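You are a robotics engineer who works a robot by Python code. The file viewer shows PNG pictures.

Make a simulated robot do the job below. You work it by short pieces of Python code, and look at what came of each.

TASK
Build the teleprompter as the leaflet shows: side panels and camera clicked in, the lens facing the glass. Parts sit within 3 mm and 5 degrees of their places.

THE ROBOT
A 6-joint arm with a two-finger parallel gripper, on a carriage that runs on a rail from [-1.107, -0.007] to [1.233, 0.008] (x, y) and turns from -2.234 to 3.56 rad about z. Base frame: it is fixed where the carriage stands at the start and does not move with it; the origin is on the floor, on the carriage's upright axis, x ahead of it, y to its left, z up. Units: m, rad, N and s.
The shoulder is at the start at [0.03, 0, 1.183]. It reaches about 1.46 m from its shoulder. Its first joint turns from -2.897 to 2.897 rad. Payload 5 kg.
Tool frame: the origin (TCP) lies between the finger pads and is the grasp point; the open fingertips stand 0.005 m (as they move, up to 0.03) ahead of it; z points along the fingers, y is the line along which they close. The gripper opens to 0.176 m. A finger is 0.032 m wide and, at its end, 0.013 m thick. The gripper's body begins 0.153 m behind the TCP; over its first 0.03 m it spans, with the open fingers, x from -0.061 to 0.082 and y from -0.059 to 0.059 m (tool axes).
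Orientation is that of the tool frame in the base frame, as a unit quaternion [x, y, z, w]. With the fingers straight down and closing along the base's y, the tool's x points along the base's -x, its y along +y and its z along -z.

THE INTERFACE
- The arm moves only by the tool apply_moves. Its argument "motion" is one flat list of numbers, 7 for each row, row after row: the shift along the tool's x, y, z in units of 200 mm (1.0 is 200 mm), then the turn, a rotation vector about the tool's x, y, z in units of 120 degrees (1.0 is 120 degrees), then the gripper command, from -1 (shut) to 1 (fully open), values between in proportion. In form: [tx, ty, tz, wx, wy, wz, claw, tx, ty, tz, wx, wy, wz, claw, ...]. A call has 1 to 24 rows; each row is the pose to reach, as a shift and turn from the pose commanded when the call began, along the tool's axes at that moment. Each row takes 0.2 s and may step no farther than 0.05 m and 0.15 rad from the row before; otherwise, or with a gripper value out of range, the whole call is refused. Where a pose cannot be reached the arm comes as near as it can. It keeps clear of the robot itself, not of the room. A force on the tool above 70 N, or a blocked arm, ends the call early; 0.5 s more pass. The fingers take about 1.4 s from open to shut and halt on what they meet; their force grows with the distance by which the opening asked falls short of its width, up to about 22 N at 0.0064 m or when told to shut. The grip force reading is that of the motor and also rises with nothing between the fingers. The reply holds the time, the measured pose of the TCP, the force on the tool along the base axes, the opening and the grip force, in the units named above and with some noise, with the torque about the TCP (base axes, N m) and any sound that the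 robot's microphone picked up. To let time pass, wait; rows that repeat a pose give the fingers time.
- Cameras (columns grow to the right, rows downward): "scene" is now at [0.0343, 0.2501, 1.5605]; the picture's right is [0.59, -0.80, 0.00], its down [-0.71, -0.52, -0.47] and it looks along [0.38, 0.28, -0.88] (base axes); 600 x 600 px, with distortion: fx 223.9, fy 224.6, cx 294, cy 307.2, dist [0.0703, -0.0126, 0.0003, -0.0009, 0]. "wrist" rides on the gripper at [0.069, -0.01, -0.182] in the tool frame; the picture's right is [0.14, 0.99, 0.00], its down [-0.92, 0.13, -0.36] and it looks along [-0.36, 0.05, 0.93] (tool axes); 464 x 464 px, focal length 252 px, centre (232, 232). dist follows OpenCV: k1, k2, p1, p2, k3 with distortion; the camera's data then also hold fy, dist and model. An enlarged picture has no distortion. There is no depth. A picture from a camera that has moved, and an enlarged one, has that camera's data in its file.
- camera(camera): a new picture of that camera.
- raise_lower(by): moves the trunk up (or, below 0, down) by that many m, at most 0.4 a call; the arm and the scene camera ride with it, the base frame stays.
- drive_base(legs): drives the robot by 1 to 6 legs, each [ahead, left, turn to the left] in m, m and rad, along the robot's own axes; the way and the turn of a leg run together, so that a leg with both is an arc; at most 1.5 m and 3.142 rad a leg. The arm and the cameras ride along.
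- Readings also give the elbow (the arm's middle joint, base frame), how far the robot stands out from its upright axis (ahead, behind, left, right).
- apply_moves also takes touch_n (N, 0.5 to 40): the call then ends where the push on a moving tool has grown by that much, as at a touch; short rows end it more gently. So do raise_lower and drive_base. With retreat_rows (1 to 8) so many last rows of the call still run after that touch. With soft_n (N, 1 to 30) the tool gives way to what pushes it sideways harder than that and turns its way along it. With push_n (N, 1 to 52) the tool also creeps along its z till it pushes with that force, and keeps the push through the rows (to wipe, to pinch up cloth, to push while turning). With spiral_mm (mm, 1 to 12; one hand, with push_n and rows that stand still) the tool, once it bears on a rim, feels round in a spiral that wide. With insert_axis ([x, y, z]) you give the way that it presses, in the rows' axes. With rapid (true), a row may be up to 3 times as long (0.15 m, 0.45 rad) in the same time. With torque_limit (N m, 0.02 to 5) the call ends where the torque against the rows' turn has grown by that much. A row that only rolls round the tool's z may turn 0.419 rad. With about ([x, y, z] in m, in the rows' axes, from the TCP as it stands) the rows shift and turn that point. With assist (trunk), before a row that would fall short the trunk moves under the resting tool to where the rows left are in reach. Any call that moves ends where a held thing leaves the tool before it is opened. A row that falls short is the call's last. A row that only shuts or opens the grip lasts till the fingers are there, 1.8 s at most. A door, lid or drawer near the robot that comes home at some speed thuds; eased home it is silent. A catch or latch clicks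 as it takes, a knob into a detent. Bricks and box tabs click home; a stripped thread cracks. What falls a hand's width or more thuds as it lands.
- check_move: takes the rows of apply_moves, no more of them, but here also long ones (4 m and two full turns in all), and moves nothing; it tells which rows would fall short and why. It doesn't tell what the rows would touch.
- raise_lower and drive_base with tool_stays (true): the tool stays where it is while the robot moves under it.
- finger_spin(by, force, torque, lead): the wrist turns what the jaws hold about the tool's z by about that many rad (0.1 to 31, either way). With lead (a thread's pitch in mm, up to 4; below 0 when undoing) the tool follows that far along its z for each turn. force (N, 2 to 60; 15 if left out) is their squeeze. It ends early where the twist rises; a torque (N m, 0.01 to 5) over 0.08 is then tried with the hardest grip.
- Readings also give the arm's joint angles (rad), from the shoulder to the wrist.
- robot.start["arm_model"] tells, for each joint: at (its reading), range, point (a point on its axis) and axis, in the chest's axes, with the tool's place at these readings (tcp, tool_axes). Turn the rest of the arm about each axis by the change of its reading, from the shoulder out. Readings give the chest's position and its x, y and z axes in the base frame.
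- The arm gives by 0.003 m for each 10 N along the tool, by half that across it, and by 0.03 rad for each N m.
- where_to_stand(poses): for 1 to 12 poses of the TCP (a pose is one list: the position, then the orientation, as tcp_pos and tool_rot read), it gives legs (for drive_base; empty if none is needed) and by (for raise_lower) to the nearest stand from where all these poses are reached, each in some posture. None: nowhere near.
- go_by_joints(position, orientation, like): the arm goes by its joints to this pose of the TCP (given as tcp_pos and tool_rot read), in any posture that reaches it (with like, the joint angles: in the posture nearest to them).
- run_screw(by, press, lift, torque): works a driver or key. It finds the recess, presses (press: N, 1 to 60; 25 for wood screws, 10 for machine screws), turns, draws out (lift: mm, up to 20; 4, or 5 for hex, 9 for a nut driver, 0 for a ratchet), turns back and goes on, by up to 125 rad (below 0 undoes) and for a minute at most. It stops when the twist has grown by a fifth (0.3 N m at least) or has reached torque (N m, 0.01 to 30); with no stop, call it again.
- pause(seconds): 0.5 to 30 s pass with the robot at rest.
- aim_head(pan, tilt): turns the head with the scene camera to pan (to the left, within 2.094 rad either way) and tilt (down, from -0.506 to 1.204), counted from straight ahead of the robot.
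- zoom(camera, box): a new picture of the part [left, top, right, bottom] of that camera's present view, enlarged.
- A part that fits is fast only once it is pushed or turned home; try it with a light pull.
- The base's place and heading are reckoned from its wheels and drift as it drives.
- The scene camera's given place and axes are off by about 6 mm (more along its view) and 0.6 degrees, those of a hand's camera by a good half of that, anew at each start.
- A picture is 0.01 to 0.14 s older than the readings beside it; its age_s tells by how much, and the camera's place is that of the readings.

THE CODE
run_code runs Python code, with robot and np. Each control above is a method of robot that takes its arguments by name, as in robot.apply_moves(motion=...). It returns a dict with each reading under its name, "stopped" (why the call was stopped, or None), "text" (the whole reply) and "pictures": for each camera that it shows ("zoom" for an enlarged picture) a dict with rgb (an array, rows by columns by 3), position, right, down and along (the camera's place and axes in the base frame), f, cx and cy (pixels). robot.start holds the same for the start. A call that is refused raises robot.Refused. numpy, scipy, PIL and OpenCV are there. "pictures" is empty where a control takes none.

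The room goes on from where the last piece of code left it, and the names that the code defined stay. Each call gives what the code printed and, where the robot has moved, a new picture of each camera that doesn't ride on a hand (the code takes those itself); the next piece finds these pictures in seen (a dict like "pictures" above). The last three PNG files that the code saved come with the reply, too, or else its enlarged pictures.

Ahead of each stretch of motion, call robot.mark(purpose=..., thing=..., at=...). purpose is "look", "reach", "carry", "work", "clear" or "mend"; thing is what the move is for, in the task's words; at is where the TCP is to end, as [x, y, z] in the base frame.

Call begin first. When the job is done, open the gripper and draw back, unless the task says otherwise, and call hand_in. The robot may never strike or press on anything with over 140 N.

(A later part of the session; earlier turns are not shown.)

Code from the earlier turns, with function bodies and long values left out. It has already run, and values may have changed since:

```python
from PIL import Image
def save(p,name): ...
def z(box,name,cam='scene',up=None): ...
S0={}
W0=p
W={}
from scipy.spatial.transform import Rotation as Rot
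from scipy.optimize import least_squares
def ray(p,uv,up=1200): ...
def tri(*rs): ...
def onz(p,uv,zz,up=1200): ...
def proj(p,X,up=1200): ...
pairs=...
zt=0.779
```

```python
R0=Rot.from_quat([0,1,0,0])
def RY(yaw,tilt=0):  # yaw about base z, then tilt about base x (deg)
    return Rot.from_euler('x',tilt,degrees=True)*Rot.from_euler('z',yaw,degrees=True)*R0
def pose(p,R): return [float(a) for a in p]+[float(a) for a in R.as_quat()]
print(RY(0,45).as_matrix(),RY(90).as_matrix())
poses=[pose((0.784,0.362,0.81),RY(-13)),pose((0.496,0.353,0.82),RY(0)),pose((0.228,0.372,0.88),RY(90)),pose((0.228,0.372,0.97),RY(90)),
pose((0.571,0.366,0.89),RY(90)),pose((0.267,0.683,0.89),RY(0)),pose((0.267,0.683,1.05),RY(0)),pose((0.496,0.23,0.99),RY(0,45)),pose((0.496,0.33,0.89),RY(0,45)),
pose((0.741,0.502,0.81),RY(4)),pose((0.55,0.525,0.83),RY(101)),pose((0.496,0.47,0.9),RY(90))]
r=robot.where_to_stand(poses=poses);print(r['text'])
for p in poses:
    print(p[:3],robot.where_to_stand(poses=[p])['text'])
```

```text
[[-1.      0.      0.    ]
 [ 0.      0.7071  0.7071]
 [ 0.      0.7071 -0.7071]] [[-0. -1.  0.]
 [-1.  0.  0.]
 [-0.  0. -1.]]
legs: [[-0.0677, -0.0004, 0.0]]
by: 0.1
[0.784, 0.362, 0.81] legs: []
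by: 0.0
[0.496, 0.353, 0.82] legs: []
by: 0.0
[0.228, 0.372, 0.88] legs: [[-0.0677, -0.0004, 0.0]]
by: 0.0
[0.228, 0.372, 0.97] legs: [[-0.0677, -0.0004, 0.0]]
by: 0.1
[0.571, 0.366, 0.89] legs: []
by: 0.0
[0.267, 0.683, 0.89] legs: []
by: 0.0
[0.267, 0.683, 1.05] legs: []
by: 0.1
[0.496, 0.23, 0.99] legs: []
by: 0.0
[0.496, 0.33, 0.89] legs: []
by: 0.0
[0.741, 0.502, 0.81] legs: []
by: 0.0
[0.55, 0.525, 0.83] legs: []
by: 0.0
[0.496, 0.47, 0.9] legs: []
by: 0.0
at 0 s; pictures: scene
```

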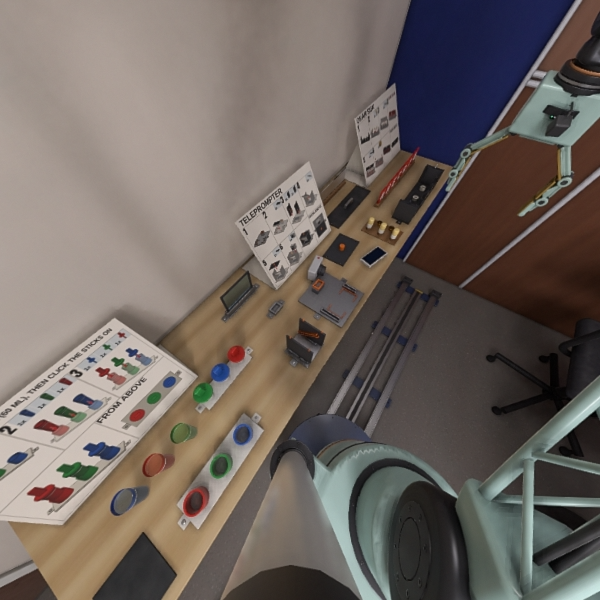

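```python
AM=robot.start['arm_model']
def fk(q,chest=np.array([0,0,1.183])):
    T=np.eye(4);pts=[]
    for i in range(7):
        ax=np.array(AM['axis'][i]);pt=np.array(AM['point'][i])
        pts.append((T@np.r_[pt,1])[:3]+chest)
        if np.linalg.norm(ax)<.5: continue
        Rm=Rot.from_rotvec(ax/np.linalg.norm(ax)*(q[i]-AM['at'][i])).as_matrix()
        A=np.eye(4);A[:3,:3]=Rm;A[:3,3]=pt-Rm@pt;T=T@A
    return (T@np.r_[AM['tcp'],1])[:3]+chest,Rot.from_matrix(T[:3,:3]@np.array(AM['tool_axes']).T),pts
def ik(p,R,q0,chest):
    idx=[0,1,3,4,5,6]
    def f(x):
        q=np.zeros(7);q[idx]=x;pp,RR,_=fk(q,chest);return np.r_[pp-p,0.3*(RR*R.inv()).as_rotvec()]
    s=least_squares(f,np.array(q0)[idx]);q=np.zeros(7);q[idx]=s.x;return q,s.cost
for cx in [-0.12,-0.2]:
    print(cx);q=np.array(AM['at'])
    for p in poses:
        q,c=ik(np.array(p[:3]),Rot.from_quat(p[3:]),q,np.array([cx,0,1.183]))
        ps=list(p);ps[0]-=cx
        print(p[:3],q.round(2),round(c,6),robot.where_to_stand(poses=[ps])['text'].replace('\n',' '))
```

```text
-0.12
[0.784, 0.362, 0.81] [-0.39  1.07  0.    1.32 -0.    0.75  0.62] 0.0 legs: [[0.0687, 0.0004, 0.0]] by: 0.0
[0.496, 0.353, 0.82] [-0.54  0.82  0.    2.03 -0.    0.29  0.54] 0.0 legs: [] by: 0.0
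[0.228, 0.372, 0.88] [-0.86  0.63  0.    2.46 -0.    0.05 -0.71] 0.0 legs: [] by: 0.0
[0.228, 0.372, 0.97] [-0.86  0.46  0.    2.43 -0.    0.26 -0.71] 0.0 legs: [] by: 0.1
[0.571, 0.366, 0.89] [-0.51  0.78  0.    1.86 -0.    0.5  -1.06] 0.0 legs: [] by: 0.0
[0.267, 0.683, 0.89] [-1.09  0.79  0.    1.82 -0.    0.53  1.09] 0.0 legs: [] by: 0.0
[0.267, 0.683, 1.05] [-1.09  0.61  0.    1.76 -0.    0.77  1.09] 0.0 legs: [] by: 0.0
[0.496, 0.23, 0.99] [ 0.01  0.65  0.    2.25 -1.81 -0.82  1.9 ] 0.0 legs: [] by: 0.0
[0.496, 0.33, 0.89] [-0.16  0.83  0.    2.23 -1.5  -0.78  1.69] 0.0 legs: [] by: 0.0
[0.741, 0.502, 0.81] [-0.54  1.1   0.    1.23 -0.    0.81  0.47] 0.0 legs: [[0.0701, 0.0005, 0.0]] by: 0.0
[0.55, 0.525, 0.83] [-0.69  0.92  0.    1.67 -0.    0.55 -1.08] 0.0 legs: [] by: 0.0
[0.496, 0.47, 0.9] [-0.68  0.76  0.    1.87 -0.    0.51 -0.89] 0.0 legs: [] by: 0.0
-0.2
[0.784, 0.362, 0.81] [-0.36  1.18  0.    1.04 -0.    0.93  0.59] 0.0 legs: [[0.1437, 0.0009, 0.0]] by: 0.0
[0.496, 0.353, 0.82] [-0.49  0.87  0.    1.86 -0.    0.41  0.49] 0.0 legs: [] by: 0.0
[0.228, 0.372, 0.88] [-0.75  0.65  0.    2.34 -0.    0.15 -0.82] 0.0 legs: [] by: 0.0
[0.228, 0.372, 0.97] [-0.75  0.5   0.    2.31 -0.    0.33 -0.82] 0.0 legs: [] by: 0.0
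[0.571, 0.366, 0.89] [-0.46  0.85  0.    1.67 -0.    0.62 -1.11] 0.0 legs: [] by: 0.0
[0.267, 0.683, 0.89] [-1.    0.83  0.    1.72 -0.    0.59  1.  ] 0.0 legs: [] by: 0.0
[0.267, 0.683, 1.05] [-1.    0.66  0.    1.65 -0.    0.83  1.  ] 0.0 legs: [] by: 0.0
[0.496, 0.23, 0.99] [ 0.01  0.71  0.    2.07  1.22  0.85 -1.07] 0.0 legs: [] by: 0.0
[0.496, 0.33, 0.89] [-0.14  0.86  0.    2.05  1.48  0.78 -1.24] 0.0 legs: [] by: 0.0
[0.741, 0.502, 0.81] [-0.5   1.21  0.    0.95 -0.    0.98  0.43] 0.0 legs: [[0.1524, 0.001, 0.0]] by: 0.0
[0.55, 0.525, 0.83] [-0.63  0.98  0.    1.49 -0.    0.66 -1.13] 0.0 legs: [] by: 0.0
[0.496, 0.47, 0.9] [-0.61  0.82  0.    1.7  -0.    0.61 -0.96] 0.0 legs: [] by: 0.0
at 0 s; pictures: scene
```

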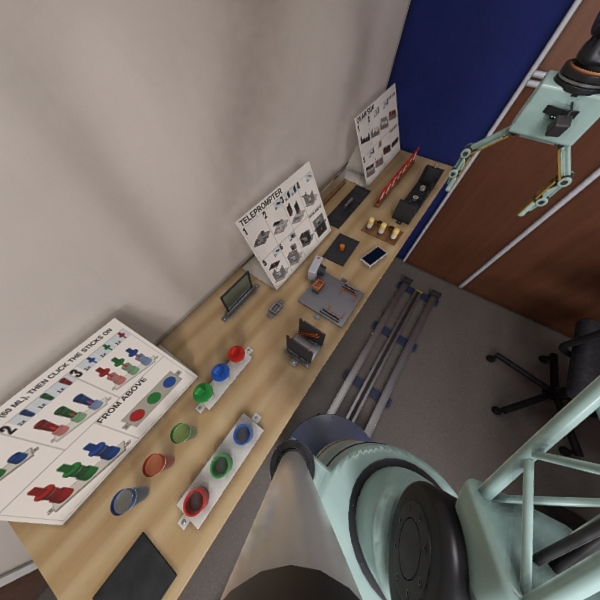

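```python
CMD={'p':np.array([0.8175,0.1512,1.125]),'R':R0,'g':1.0}
def gcmd(w): return float(np.clip(w/0.176*2-1,-1,1))
def mkrows(wps,p0=None,Rr=None):
    p0=CMD['p'] if p0 is None else p0; Rr=CMD['R'] if Rr is None else Rr
    out=[]
    for p,R,g in wps:
        out+=list(Rr.inv().apply(np.array(p)-p0)/0.2)+list((Rr.inv()*R).as_rotvec()/np.radians(120))+[g]
    return [float(x) for x in out]
tour=[((0.784,0.362,0.81),RY(-13)),((0.741,0.502,0.81),RY(4)),((0.496,0.353,0.9),RY(0)),((0.228,0.372,0.97),RY(90)),((0.228,0.372,0.88),RY(90)),((0.228,0.372,1.0),RY(90)),((0.267,0.683,1.02),RY(0)),((0.267,0.683,0.89),RY(0)),((0.267,0.683,1.02),RY(0)),((0.496,0.23,0.99),RY(0,45)),((0.496,0.33,0.89),RY(0,45))]
for cx,dz in [(-0.12,0),(-0.16,0),(-0.2,0),(-0.2,-0.1),(-0.24,-0.1)]:
    r=robot.check_move(motion=mkrows([(np.array(p)-[cx,0,dz],R,1) for p,R in tour]))
    print(cx,dz,r['text'])
```

```text
-0.12 0 would fall short: row 4, 5, 6, 7, 8, 10, 11 (row 4: the arm would meet the robot's body; short by 0.062 m and 0.349 rad; another posture of the arm reaches the last pose; with assist the robot looks for a place from which the rows are in reach)
-0.16 0 would fall short: row 4, 6, 7, 8 (row 4: the arm would meet the robot's body; short by 0.029 m and 0.157 rad; another posture of the arm reaches the last pose; with assist the robot looks for a place from which the rows are in reach)
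-0.2 0 would fall short: row 6, 7, 8, 9, 10 (row 6: the arm would meet the robot's body; short by 0.026 m and 0.0 rad; another posture of the arm reaches the last pose; with assist the robot looks for a place from which the rows are in reach)
-0.2 -0.1 would fall short: row 4, 5, 6, 7, 8, 9, 10 (row 4: the arm would meet the robot's body; short by 0.022 m and 0.122 rad; another posture of the arm reaches the last pose; with assist the robot looks for a place from which the rows are in reach)
-0.24 -0.1 would fall short: row 7, 8, 9, 10 (row 7: the arm would meet the robot's body; short by 0.296 m and 1.484 rad; another posture of the arm reaches the last pose; with assist the robot looks for a place from which the rows are in reach)
at 0 s; pictures: scene
```

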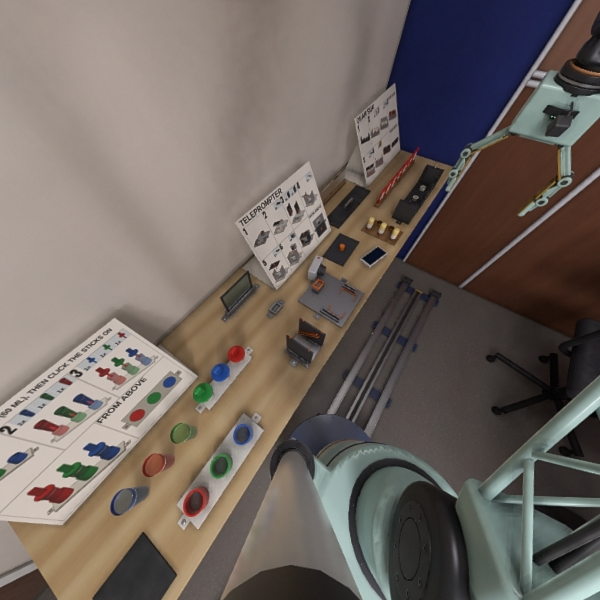

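```python
for cx,th in [(-0.18,0.3),(-0.18,0.45),(-0.2,0.4),(-0.15,0.55)]:
    Z=Rot.from_euler('z',-th)
    tr=[(Z.apply(np.array(p)-[cx,0,0]),Z*R,1) for p,R in tour]
    r=robot.check_move(motion=mkrows(tr))
    print(cx,th,r['text'])
```

```text
-0.18 0.3 every row is in reach
-0.18 0.45 every row is in reach
-0.2 0.4 every row is in reach
-0.15 0.55 every row is in reach
at 0 s; pictures: scene
```

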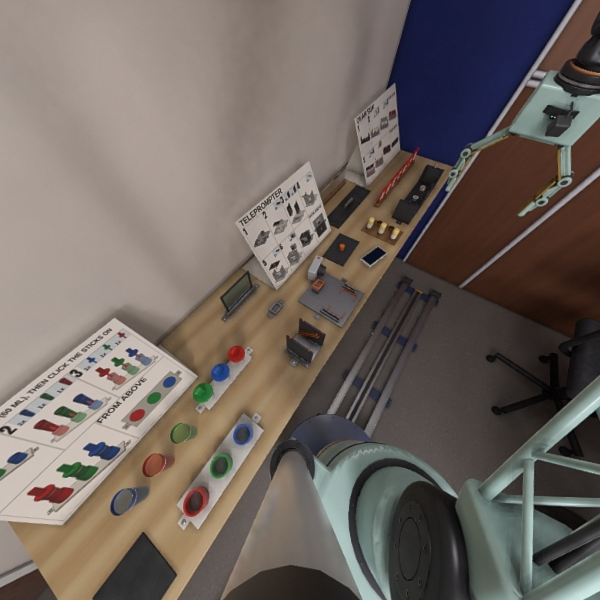

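```python
robot.mark(purpose='reach',thing='stand for the teleprompter parts',at=[0.544,0.408,1.125])
r=robot.drive_base(legs=[[-0.183,0,0.33]]);print(r['text'])
r1=robot.camera(camera='wrist');p=r1['pictures']['wrist'];print({k:v for k,v in p.items() if k!='rgb'})
Image.fromarray(np.asarray(p['rgb']).astype(np.uint8)).resize((928,928),Image.LANCZOS).save('a.png');W1=p
```

```text
t: 1.7
tcp_pos: [0.5474, 0.4041, 1.1245]
tool_rot: [-0.162, 0.987, -0.002, 0.001]
force: [-0.4, 0.1, 0.7]
torque: [-0.08, 0.0, -0.02]
grip_width: 0.1763
gripper_force: 0.0
joint angles: [-0.19, 0.585, 0.0, 1.62, -0.003, 0.935, 0.194]
elbow: [0.1956, 0.2034, 1.7004]
trunk travel left (down, up): [-0.15, 0.2]
robot x, y, heading: [-0.1779, -0.0042, 0.321]
stands out: [1.601, 1.142, 0.492, 0.644]
chest position: [-0.1797, -0.0011, 1.1834]
chest axes: [[0.9472, 0.3207, 0.0], [-0.3207, 0.9472, -0.0001], [0.0, 0.0001, 1.0]]
head pan, tilt: [0.635, 1.077]
{'position': array([0.4836, 0.3738, 1.3068]), 'right': array([-0.4477,  0.8942, -0.0029]), 'down': array([0.8327, 0.418 , 0.363 ]), 'along': array([ 0.3259,  0.16  , -0.9318]), 'f': 251.8, 'cx': 232.0, 'cy': 232.0, 'age_s': 0.023}
at 2 s; pictures: scene, a.png
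```

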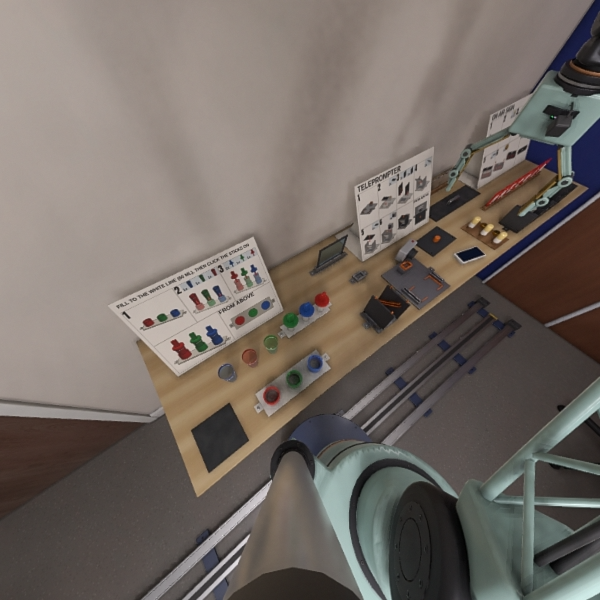

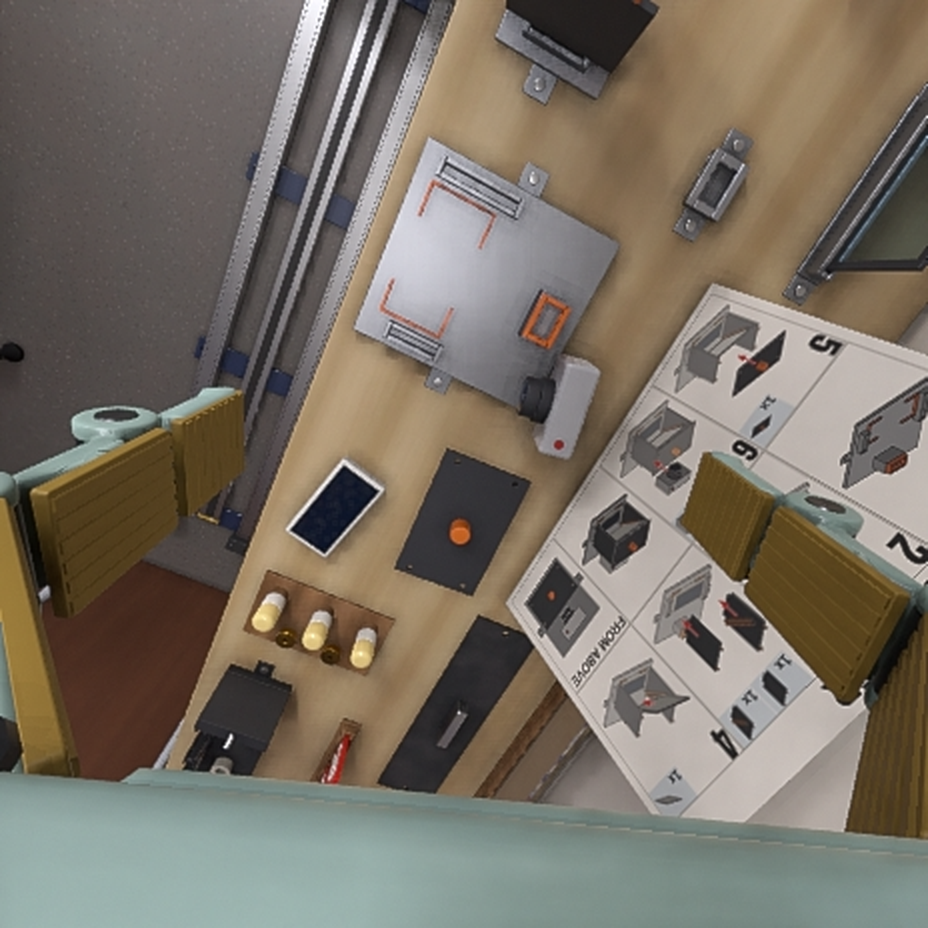

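```python
Rs=np.array(AM['tool_axes']).T
def camR(p): 
    M=np.array([p['right'],p['down'],p['along']]).T;u,_,vt=np.linalg.svd(M);return u@vt
RC=Rs.T@camR(W0); TC=Rs.T@(W0['position']-np.array([0.8175,0.1515,1.1249]))
print(RC,TC)
def tool_from_cam(p):
    Rm=camR(p)@RC.T;return p['position']-Rm@TC,Rot.from_matrix(Rm)
def meas():
    return tool_from_cam(robot.camera(camera='wrist')['pictures']['wrist'])
p,R=meas();print(p,R.as_quat(),(R*R0.inv()).as_rotvec())
V1={}
V1['base']=z([170,60,320,210],'a.png',cam='wrist',up=1200)
V1['cam']=z([235,140,335,240],'b.png',cam='wrist',up=1200)
V1['lid']=z([135,190,275,330],'c.png',cam='wrist',up=1200)
```

```text
[[ 0.1386 -0.9233 -0.3583]
 [ 0.9904  0.1291  0.0503]
 [-0.0002 -0.3618  0.9323]] [ 0.0684 -0.0105 -0.1823]
[0.5456 0.4052 1.1246] [-0.1618  0.9868 -0.0013  0.0011] [-0.0026 -0.0022  0.3251]
at 2 s; pictures: a.png, b.png, c.png
```

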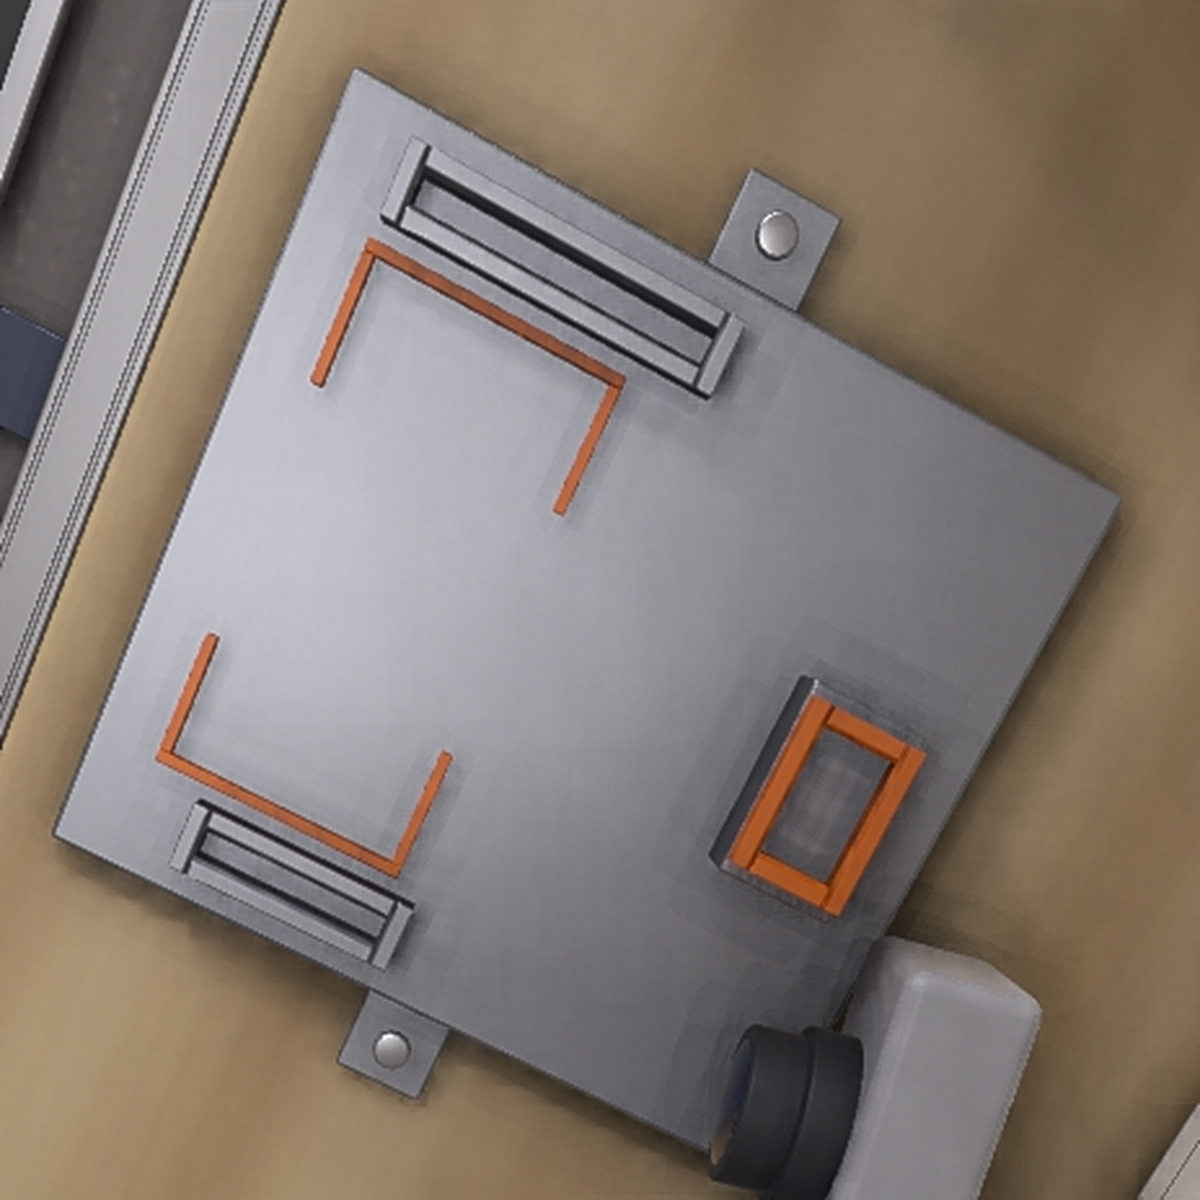

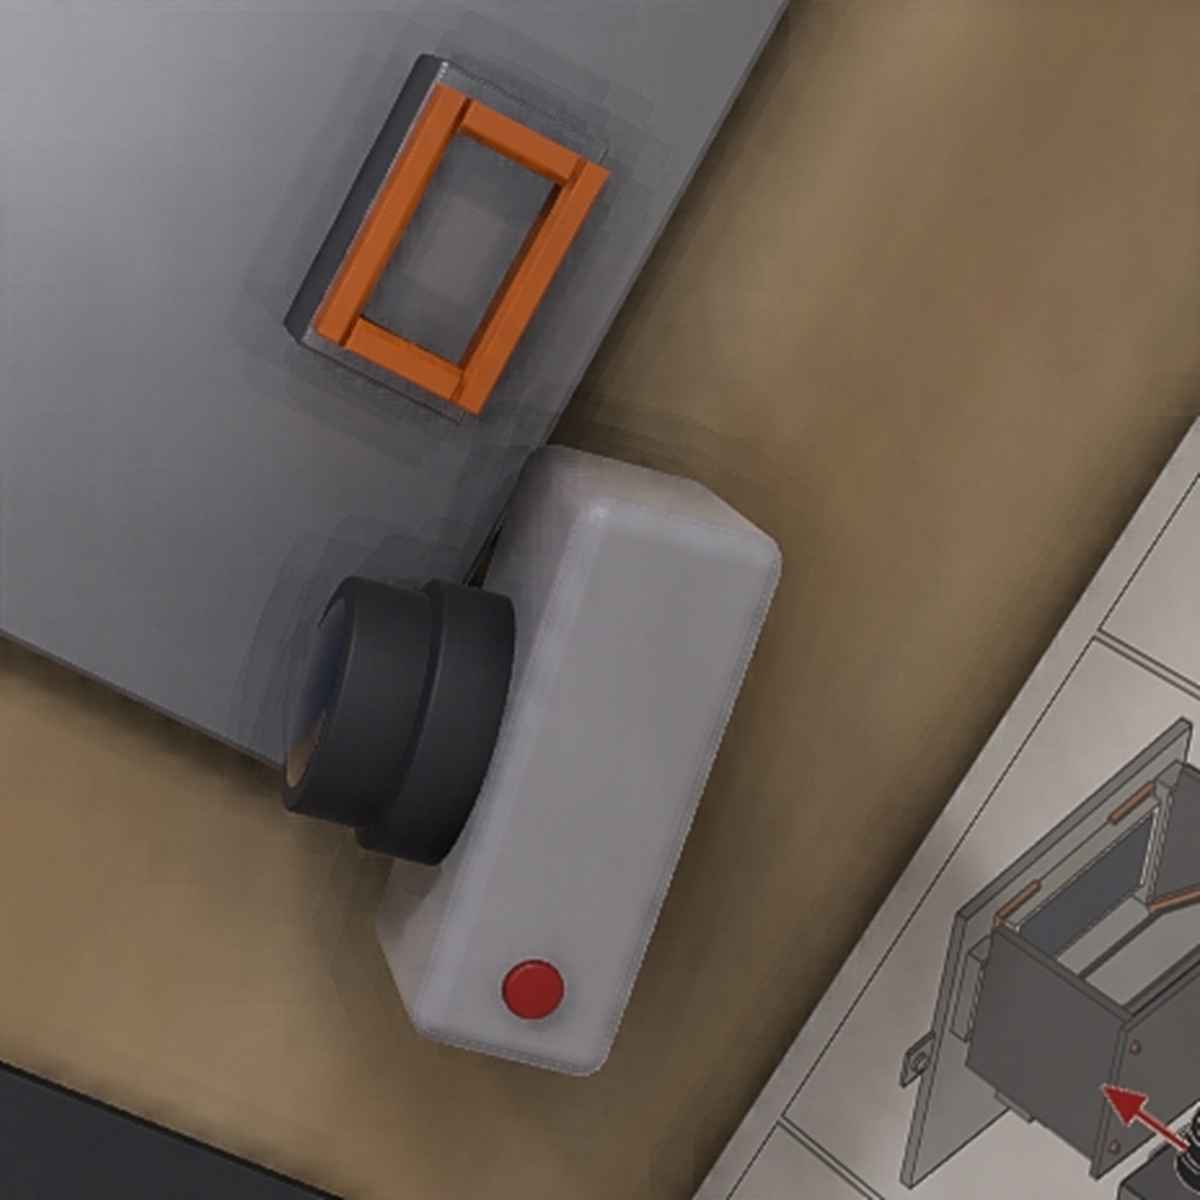

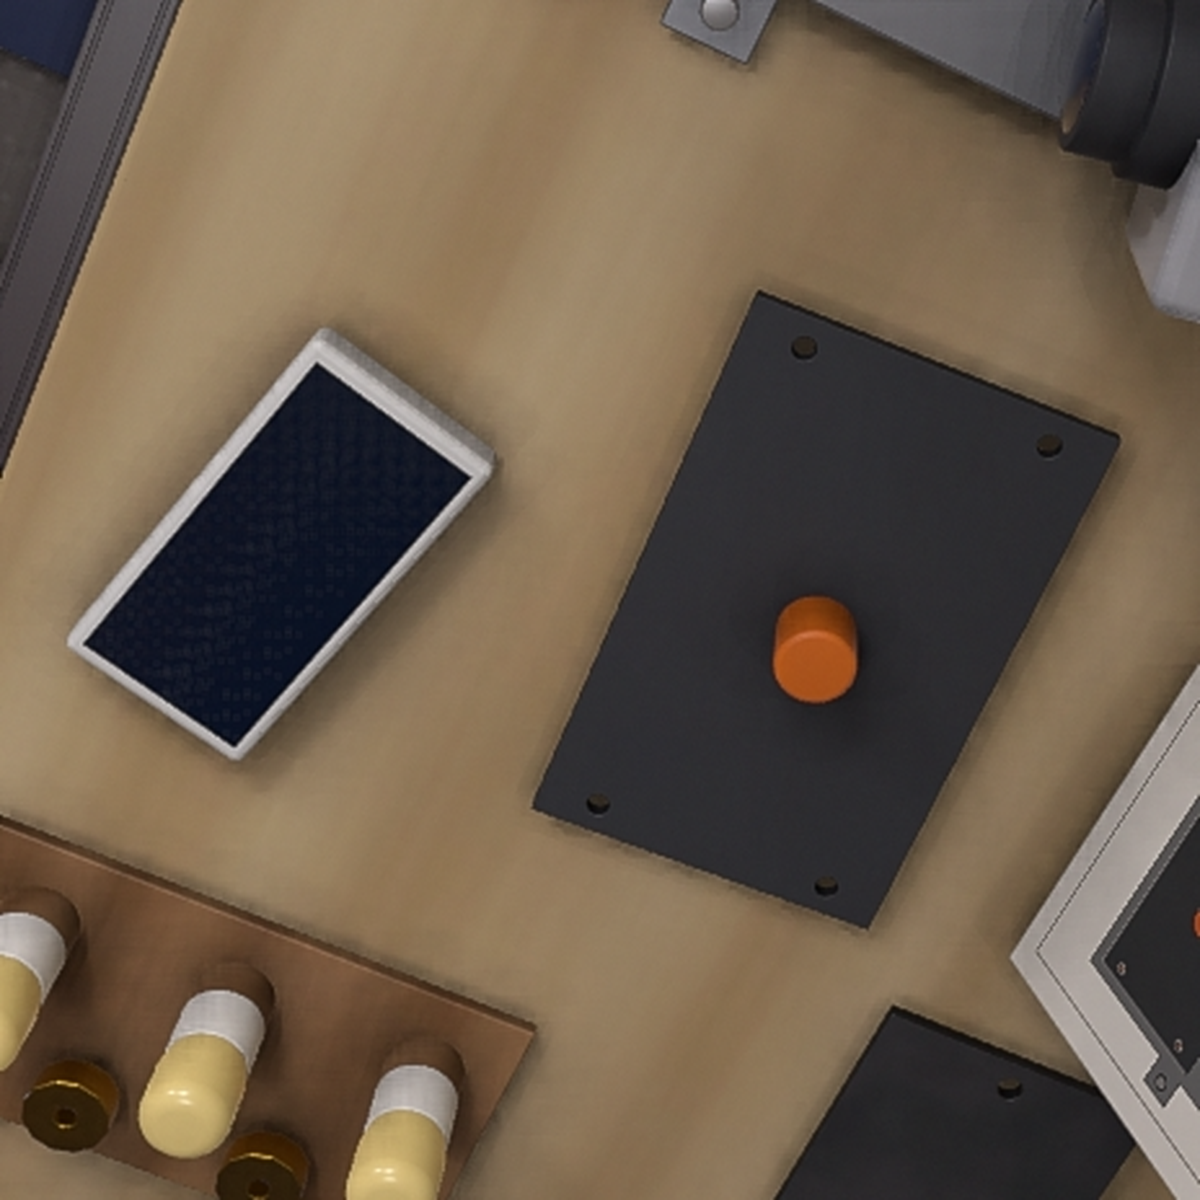

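```python
S1={}
S1['base']=z([375,232,455,312],'a.png',up=1200)
S1['rack']=z([350,275,420,345],'b.png',up=1200)
V1['rack']=z([240,0,400,160],'c.png',cam='wrist',up=1200)
S1['lid']=z([410,205,495,290],'d.png',up=1200)
S1['glass']=z([300,220,380,300],'d.png',up=1200)
import os; os.remove('d.png')
```

```text
at 2 s; pictures: a.png, b.png, c.png
```

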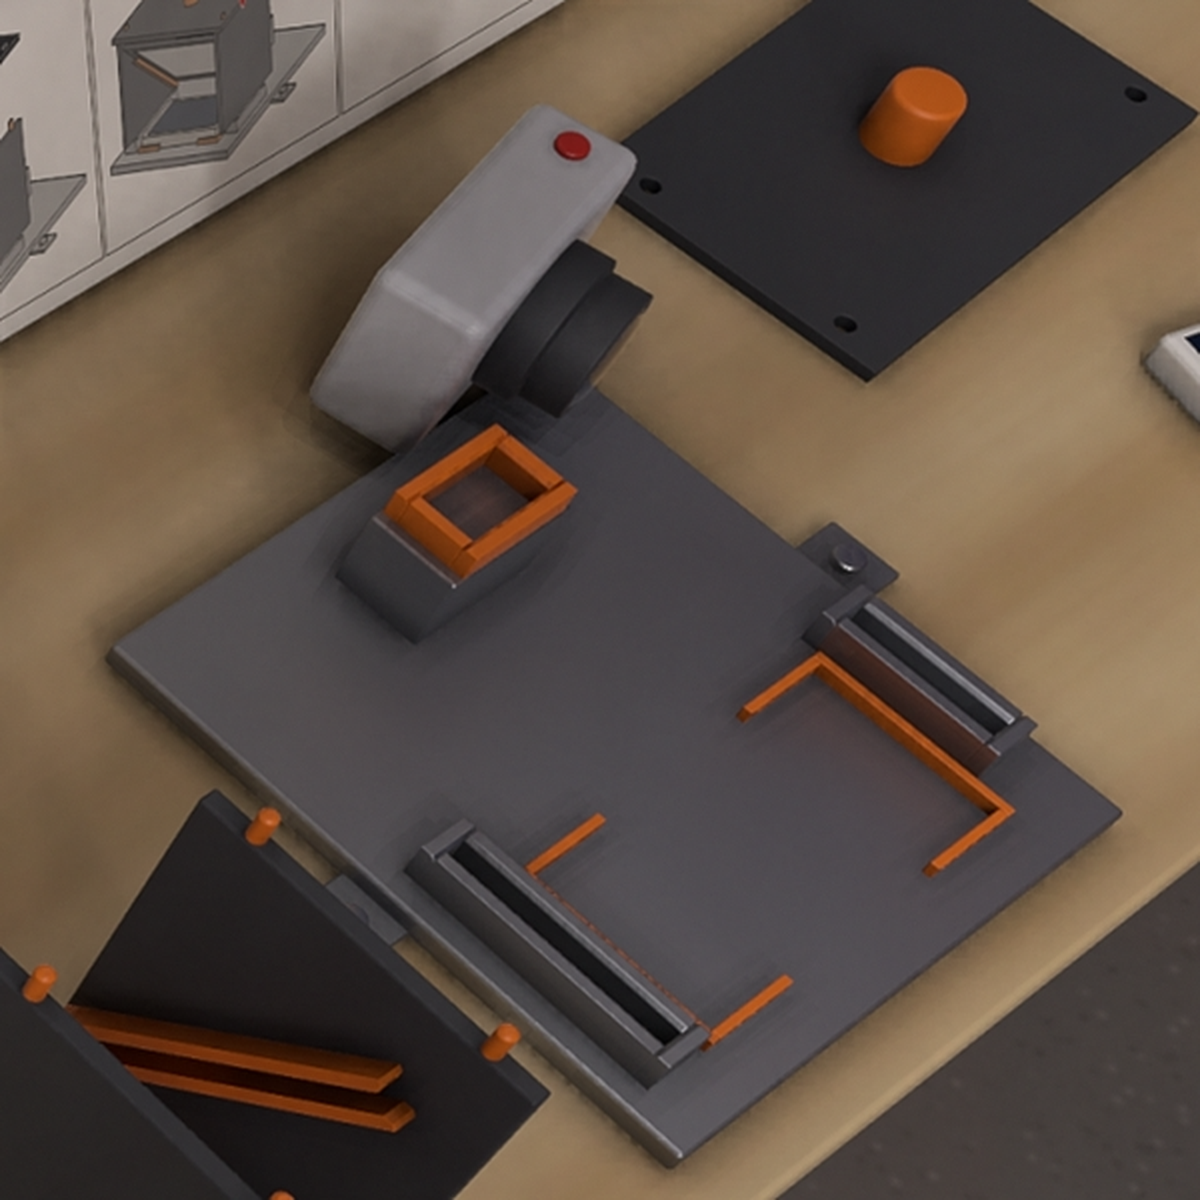

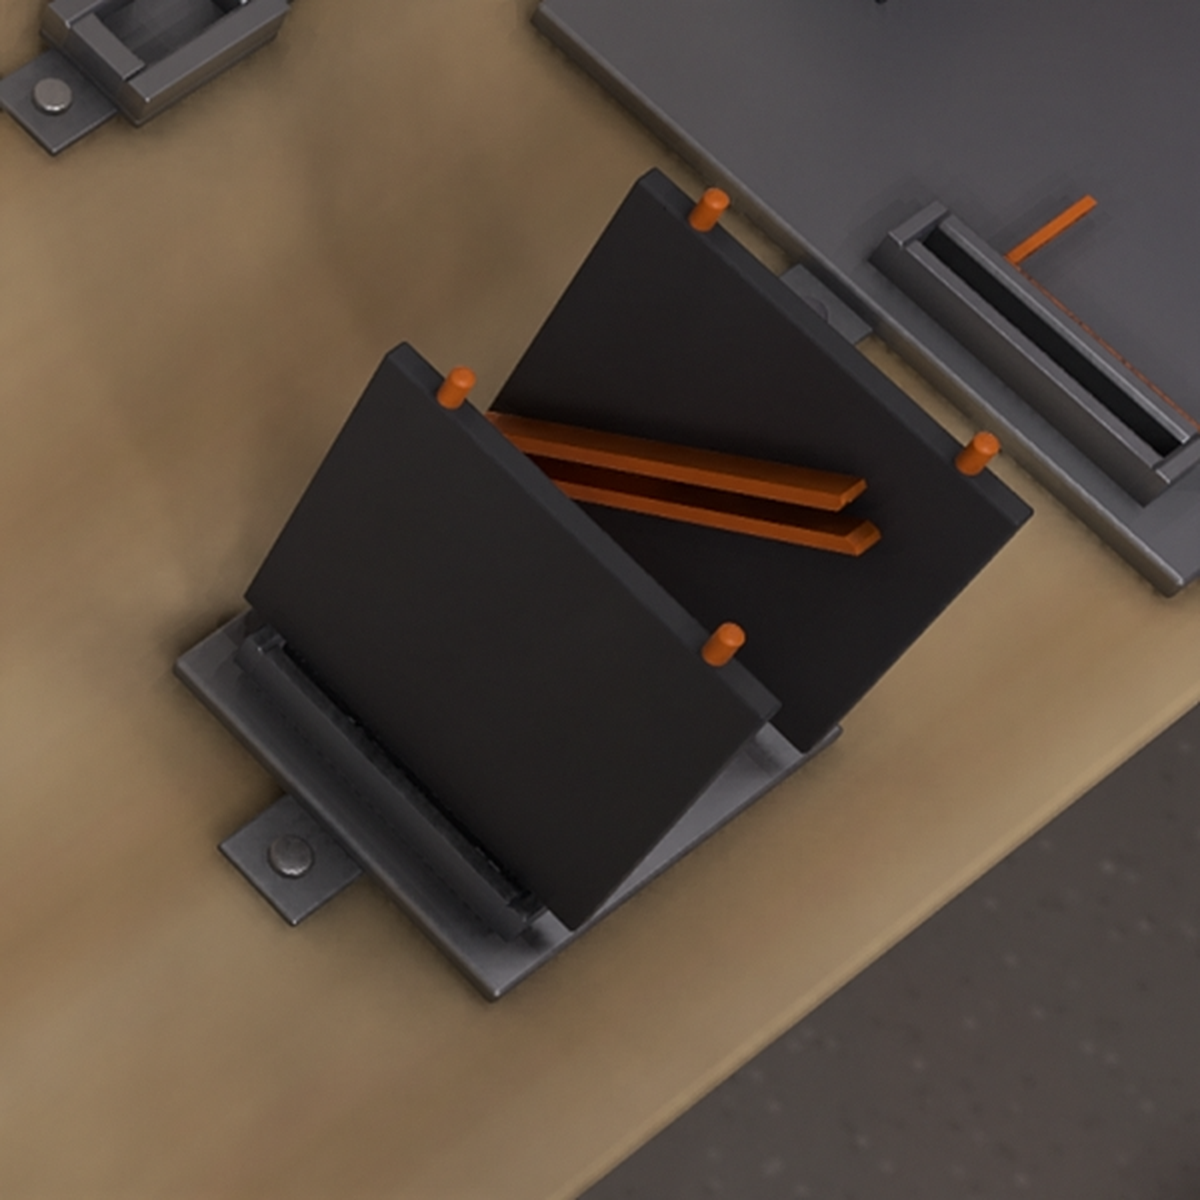

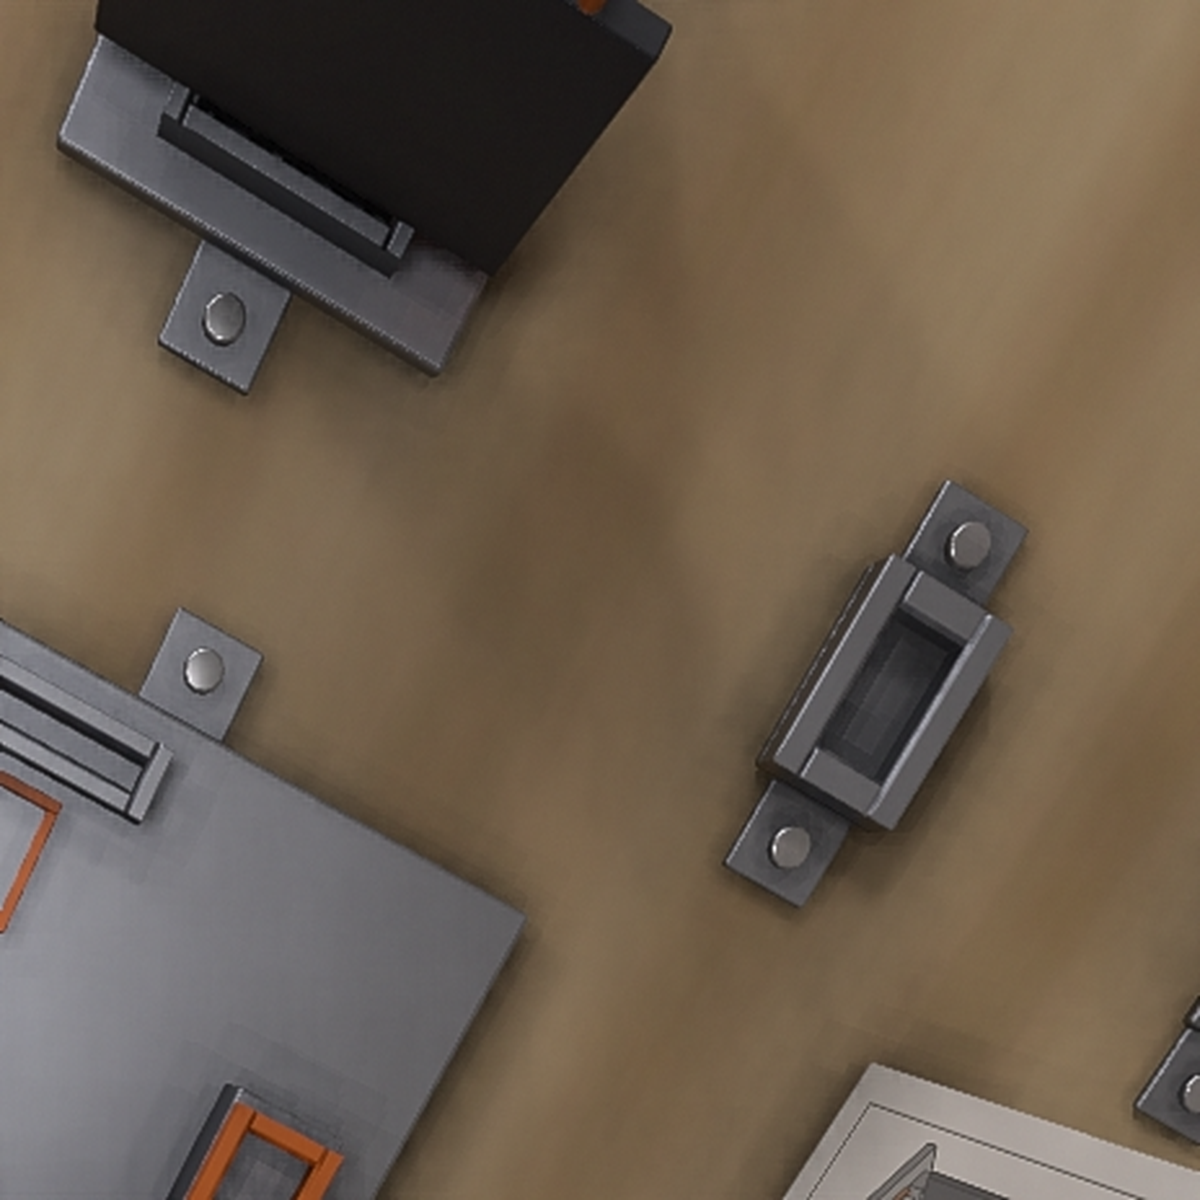

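```python
V1['fL']=z([60,180,150,270],'a.png',cam='wrist',up=1200)
V1['fR']=z([320,210,410,300],'b.png',cam='wrist',up=1200)
def show(p,name,up=1200): Image.fromarray(np.asarray(p['rgb']).astype(np.uint8)).resize((up,up),Image.LANCZOS).save(name)
show(S1['lid'],'c.png')
p,R=meas()
for k in ['fL','fR']:
    s=-1 if k=='fL' else 1
    print(proj(V1[k],p+R.apply([[.016,s*.088,.005],[-.016,s*.088,.005]])))
```

```text
[[804.7931 173.1971]
 [815.6127 696.306 ]]
[[354.1104 180.7616]
 [199.6771 659.5655]]
at 2 s; pictures: a.png, b.png, c.png
```

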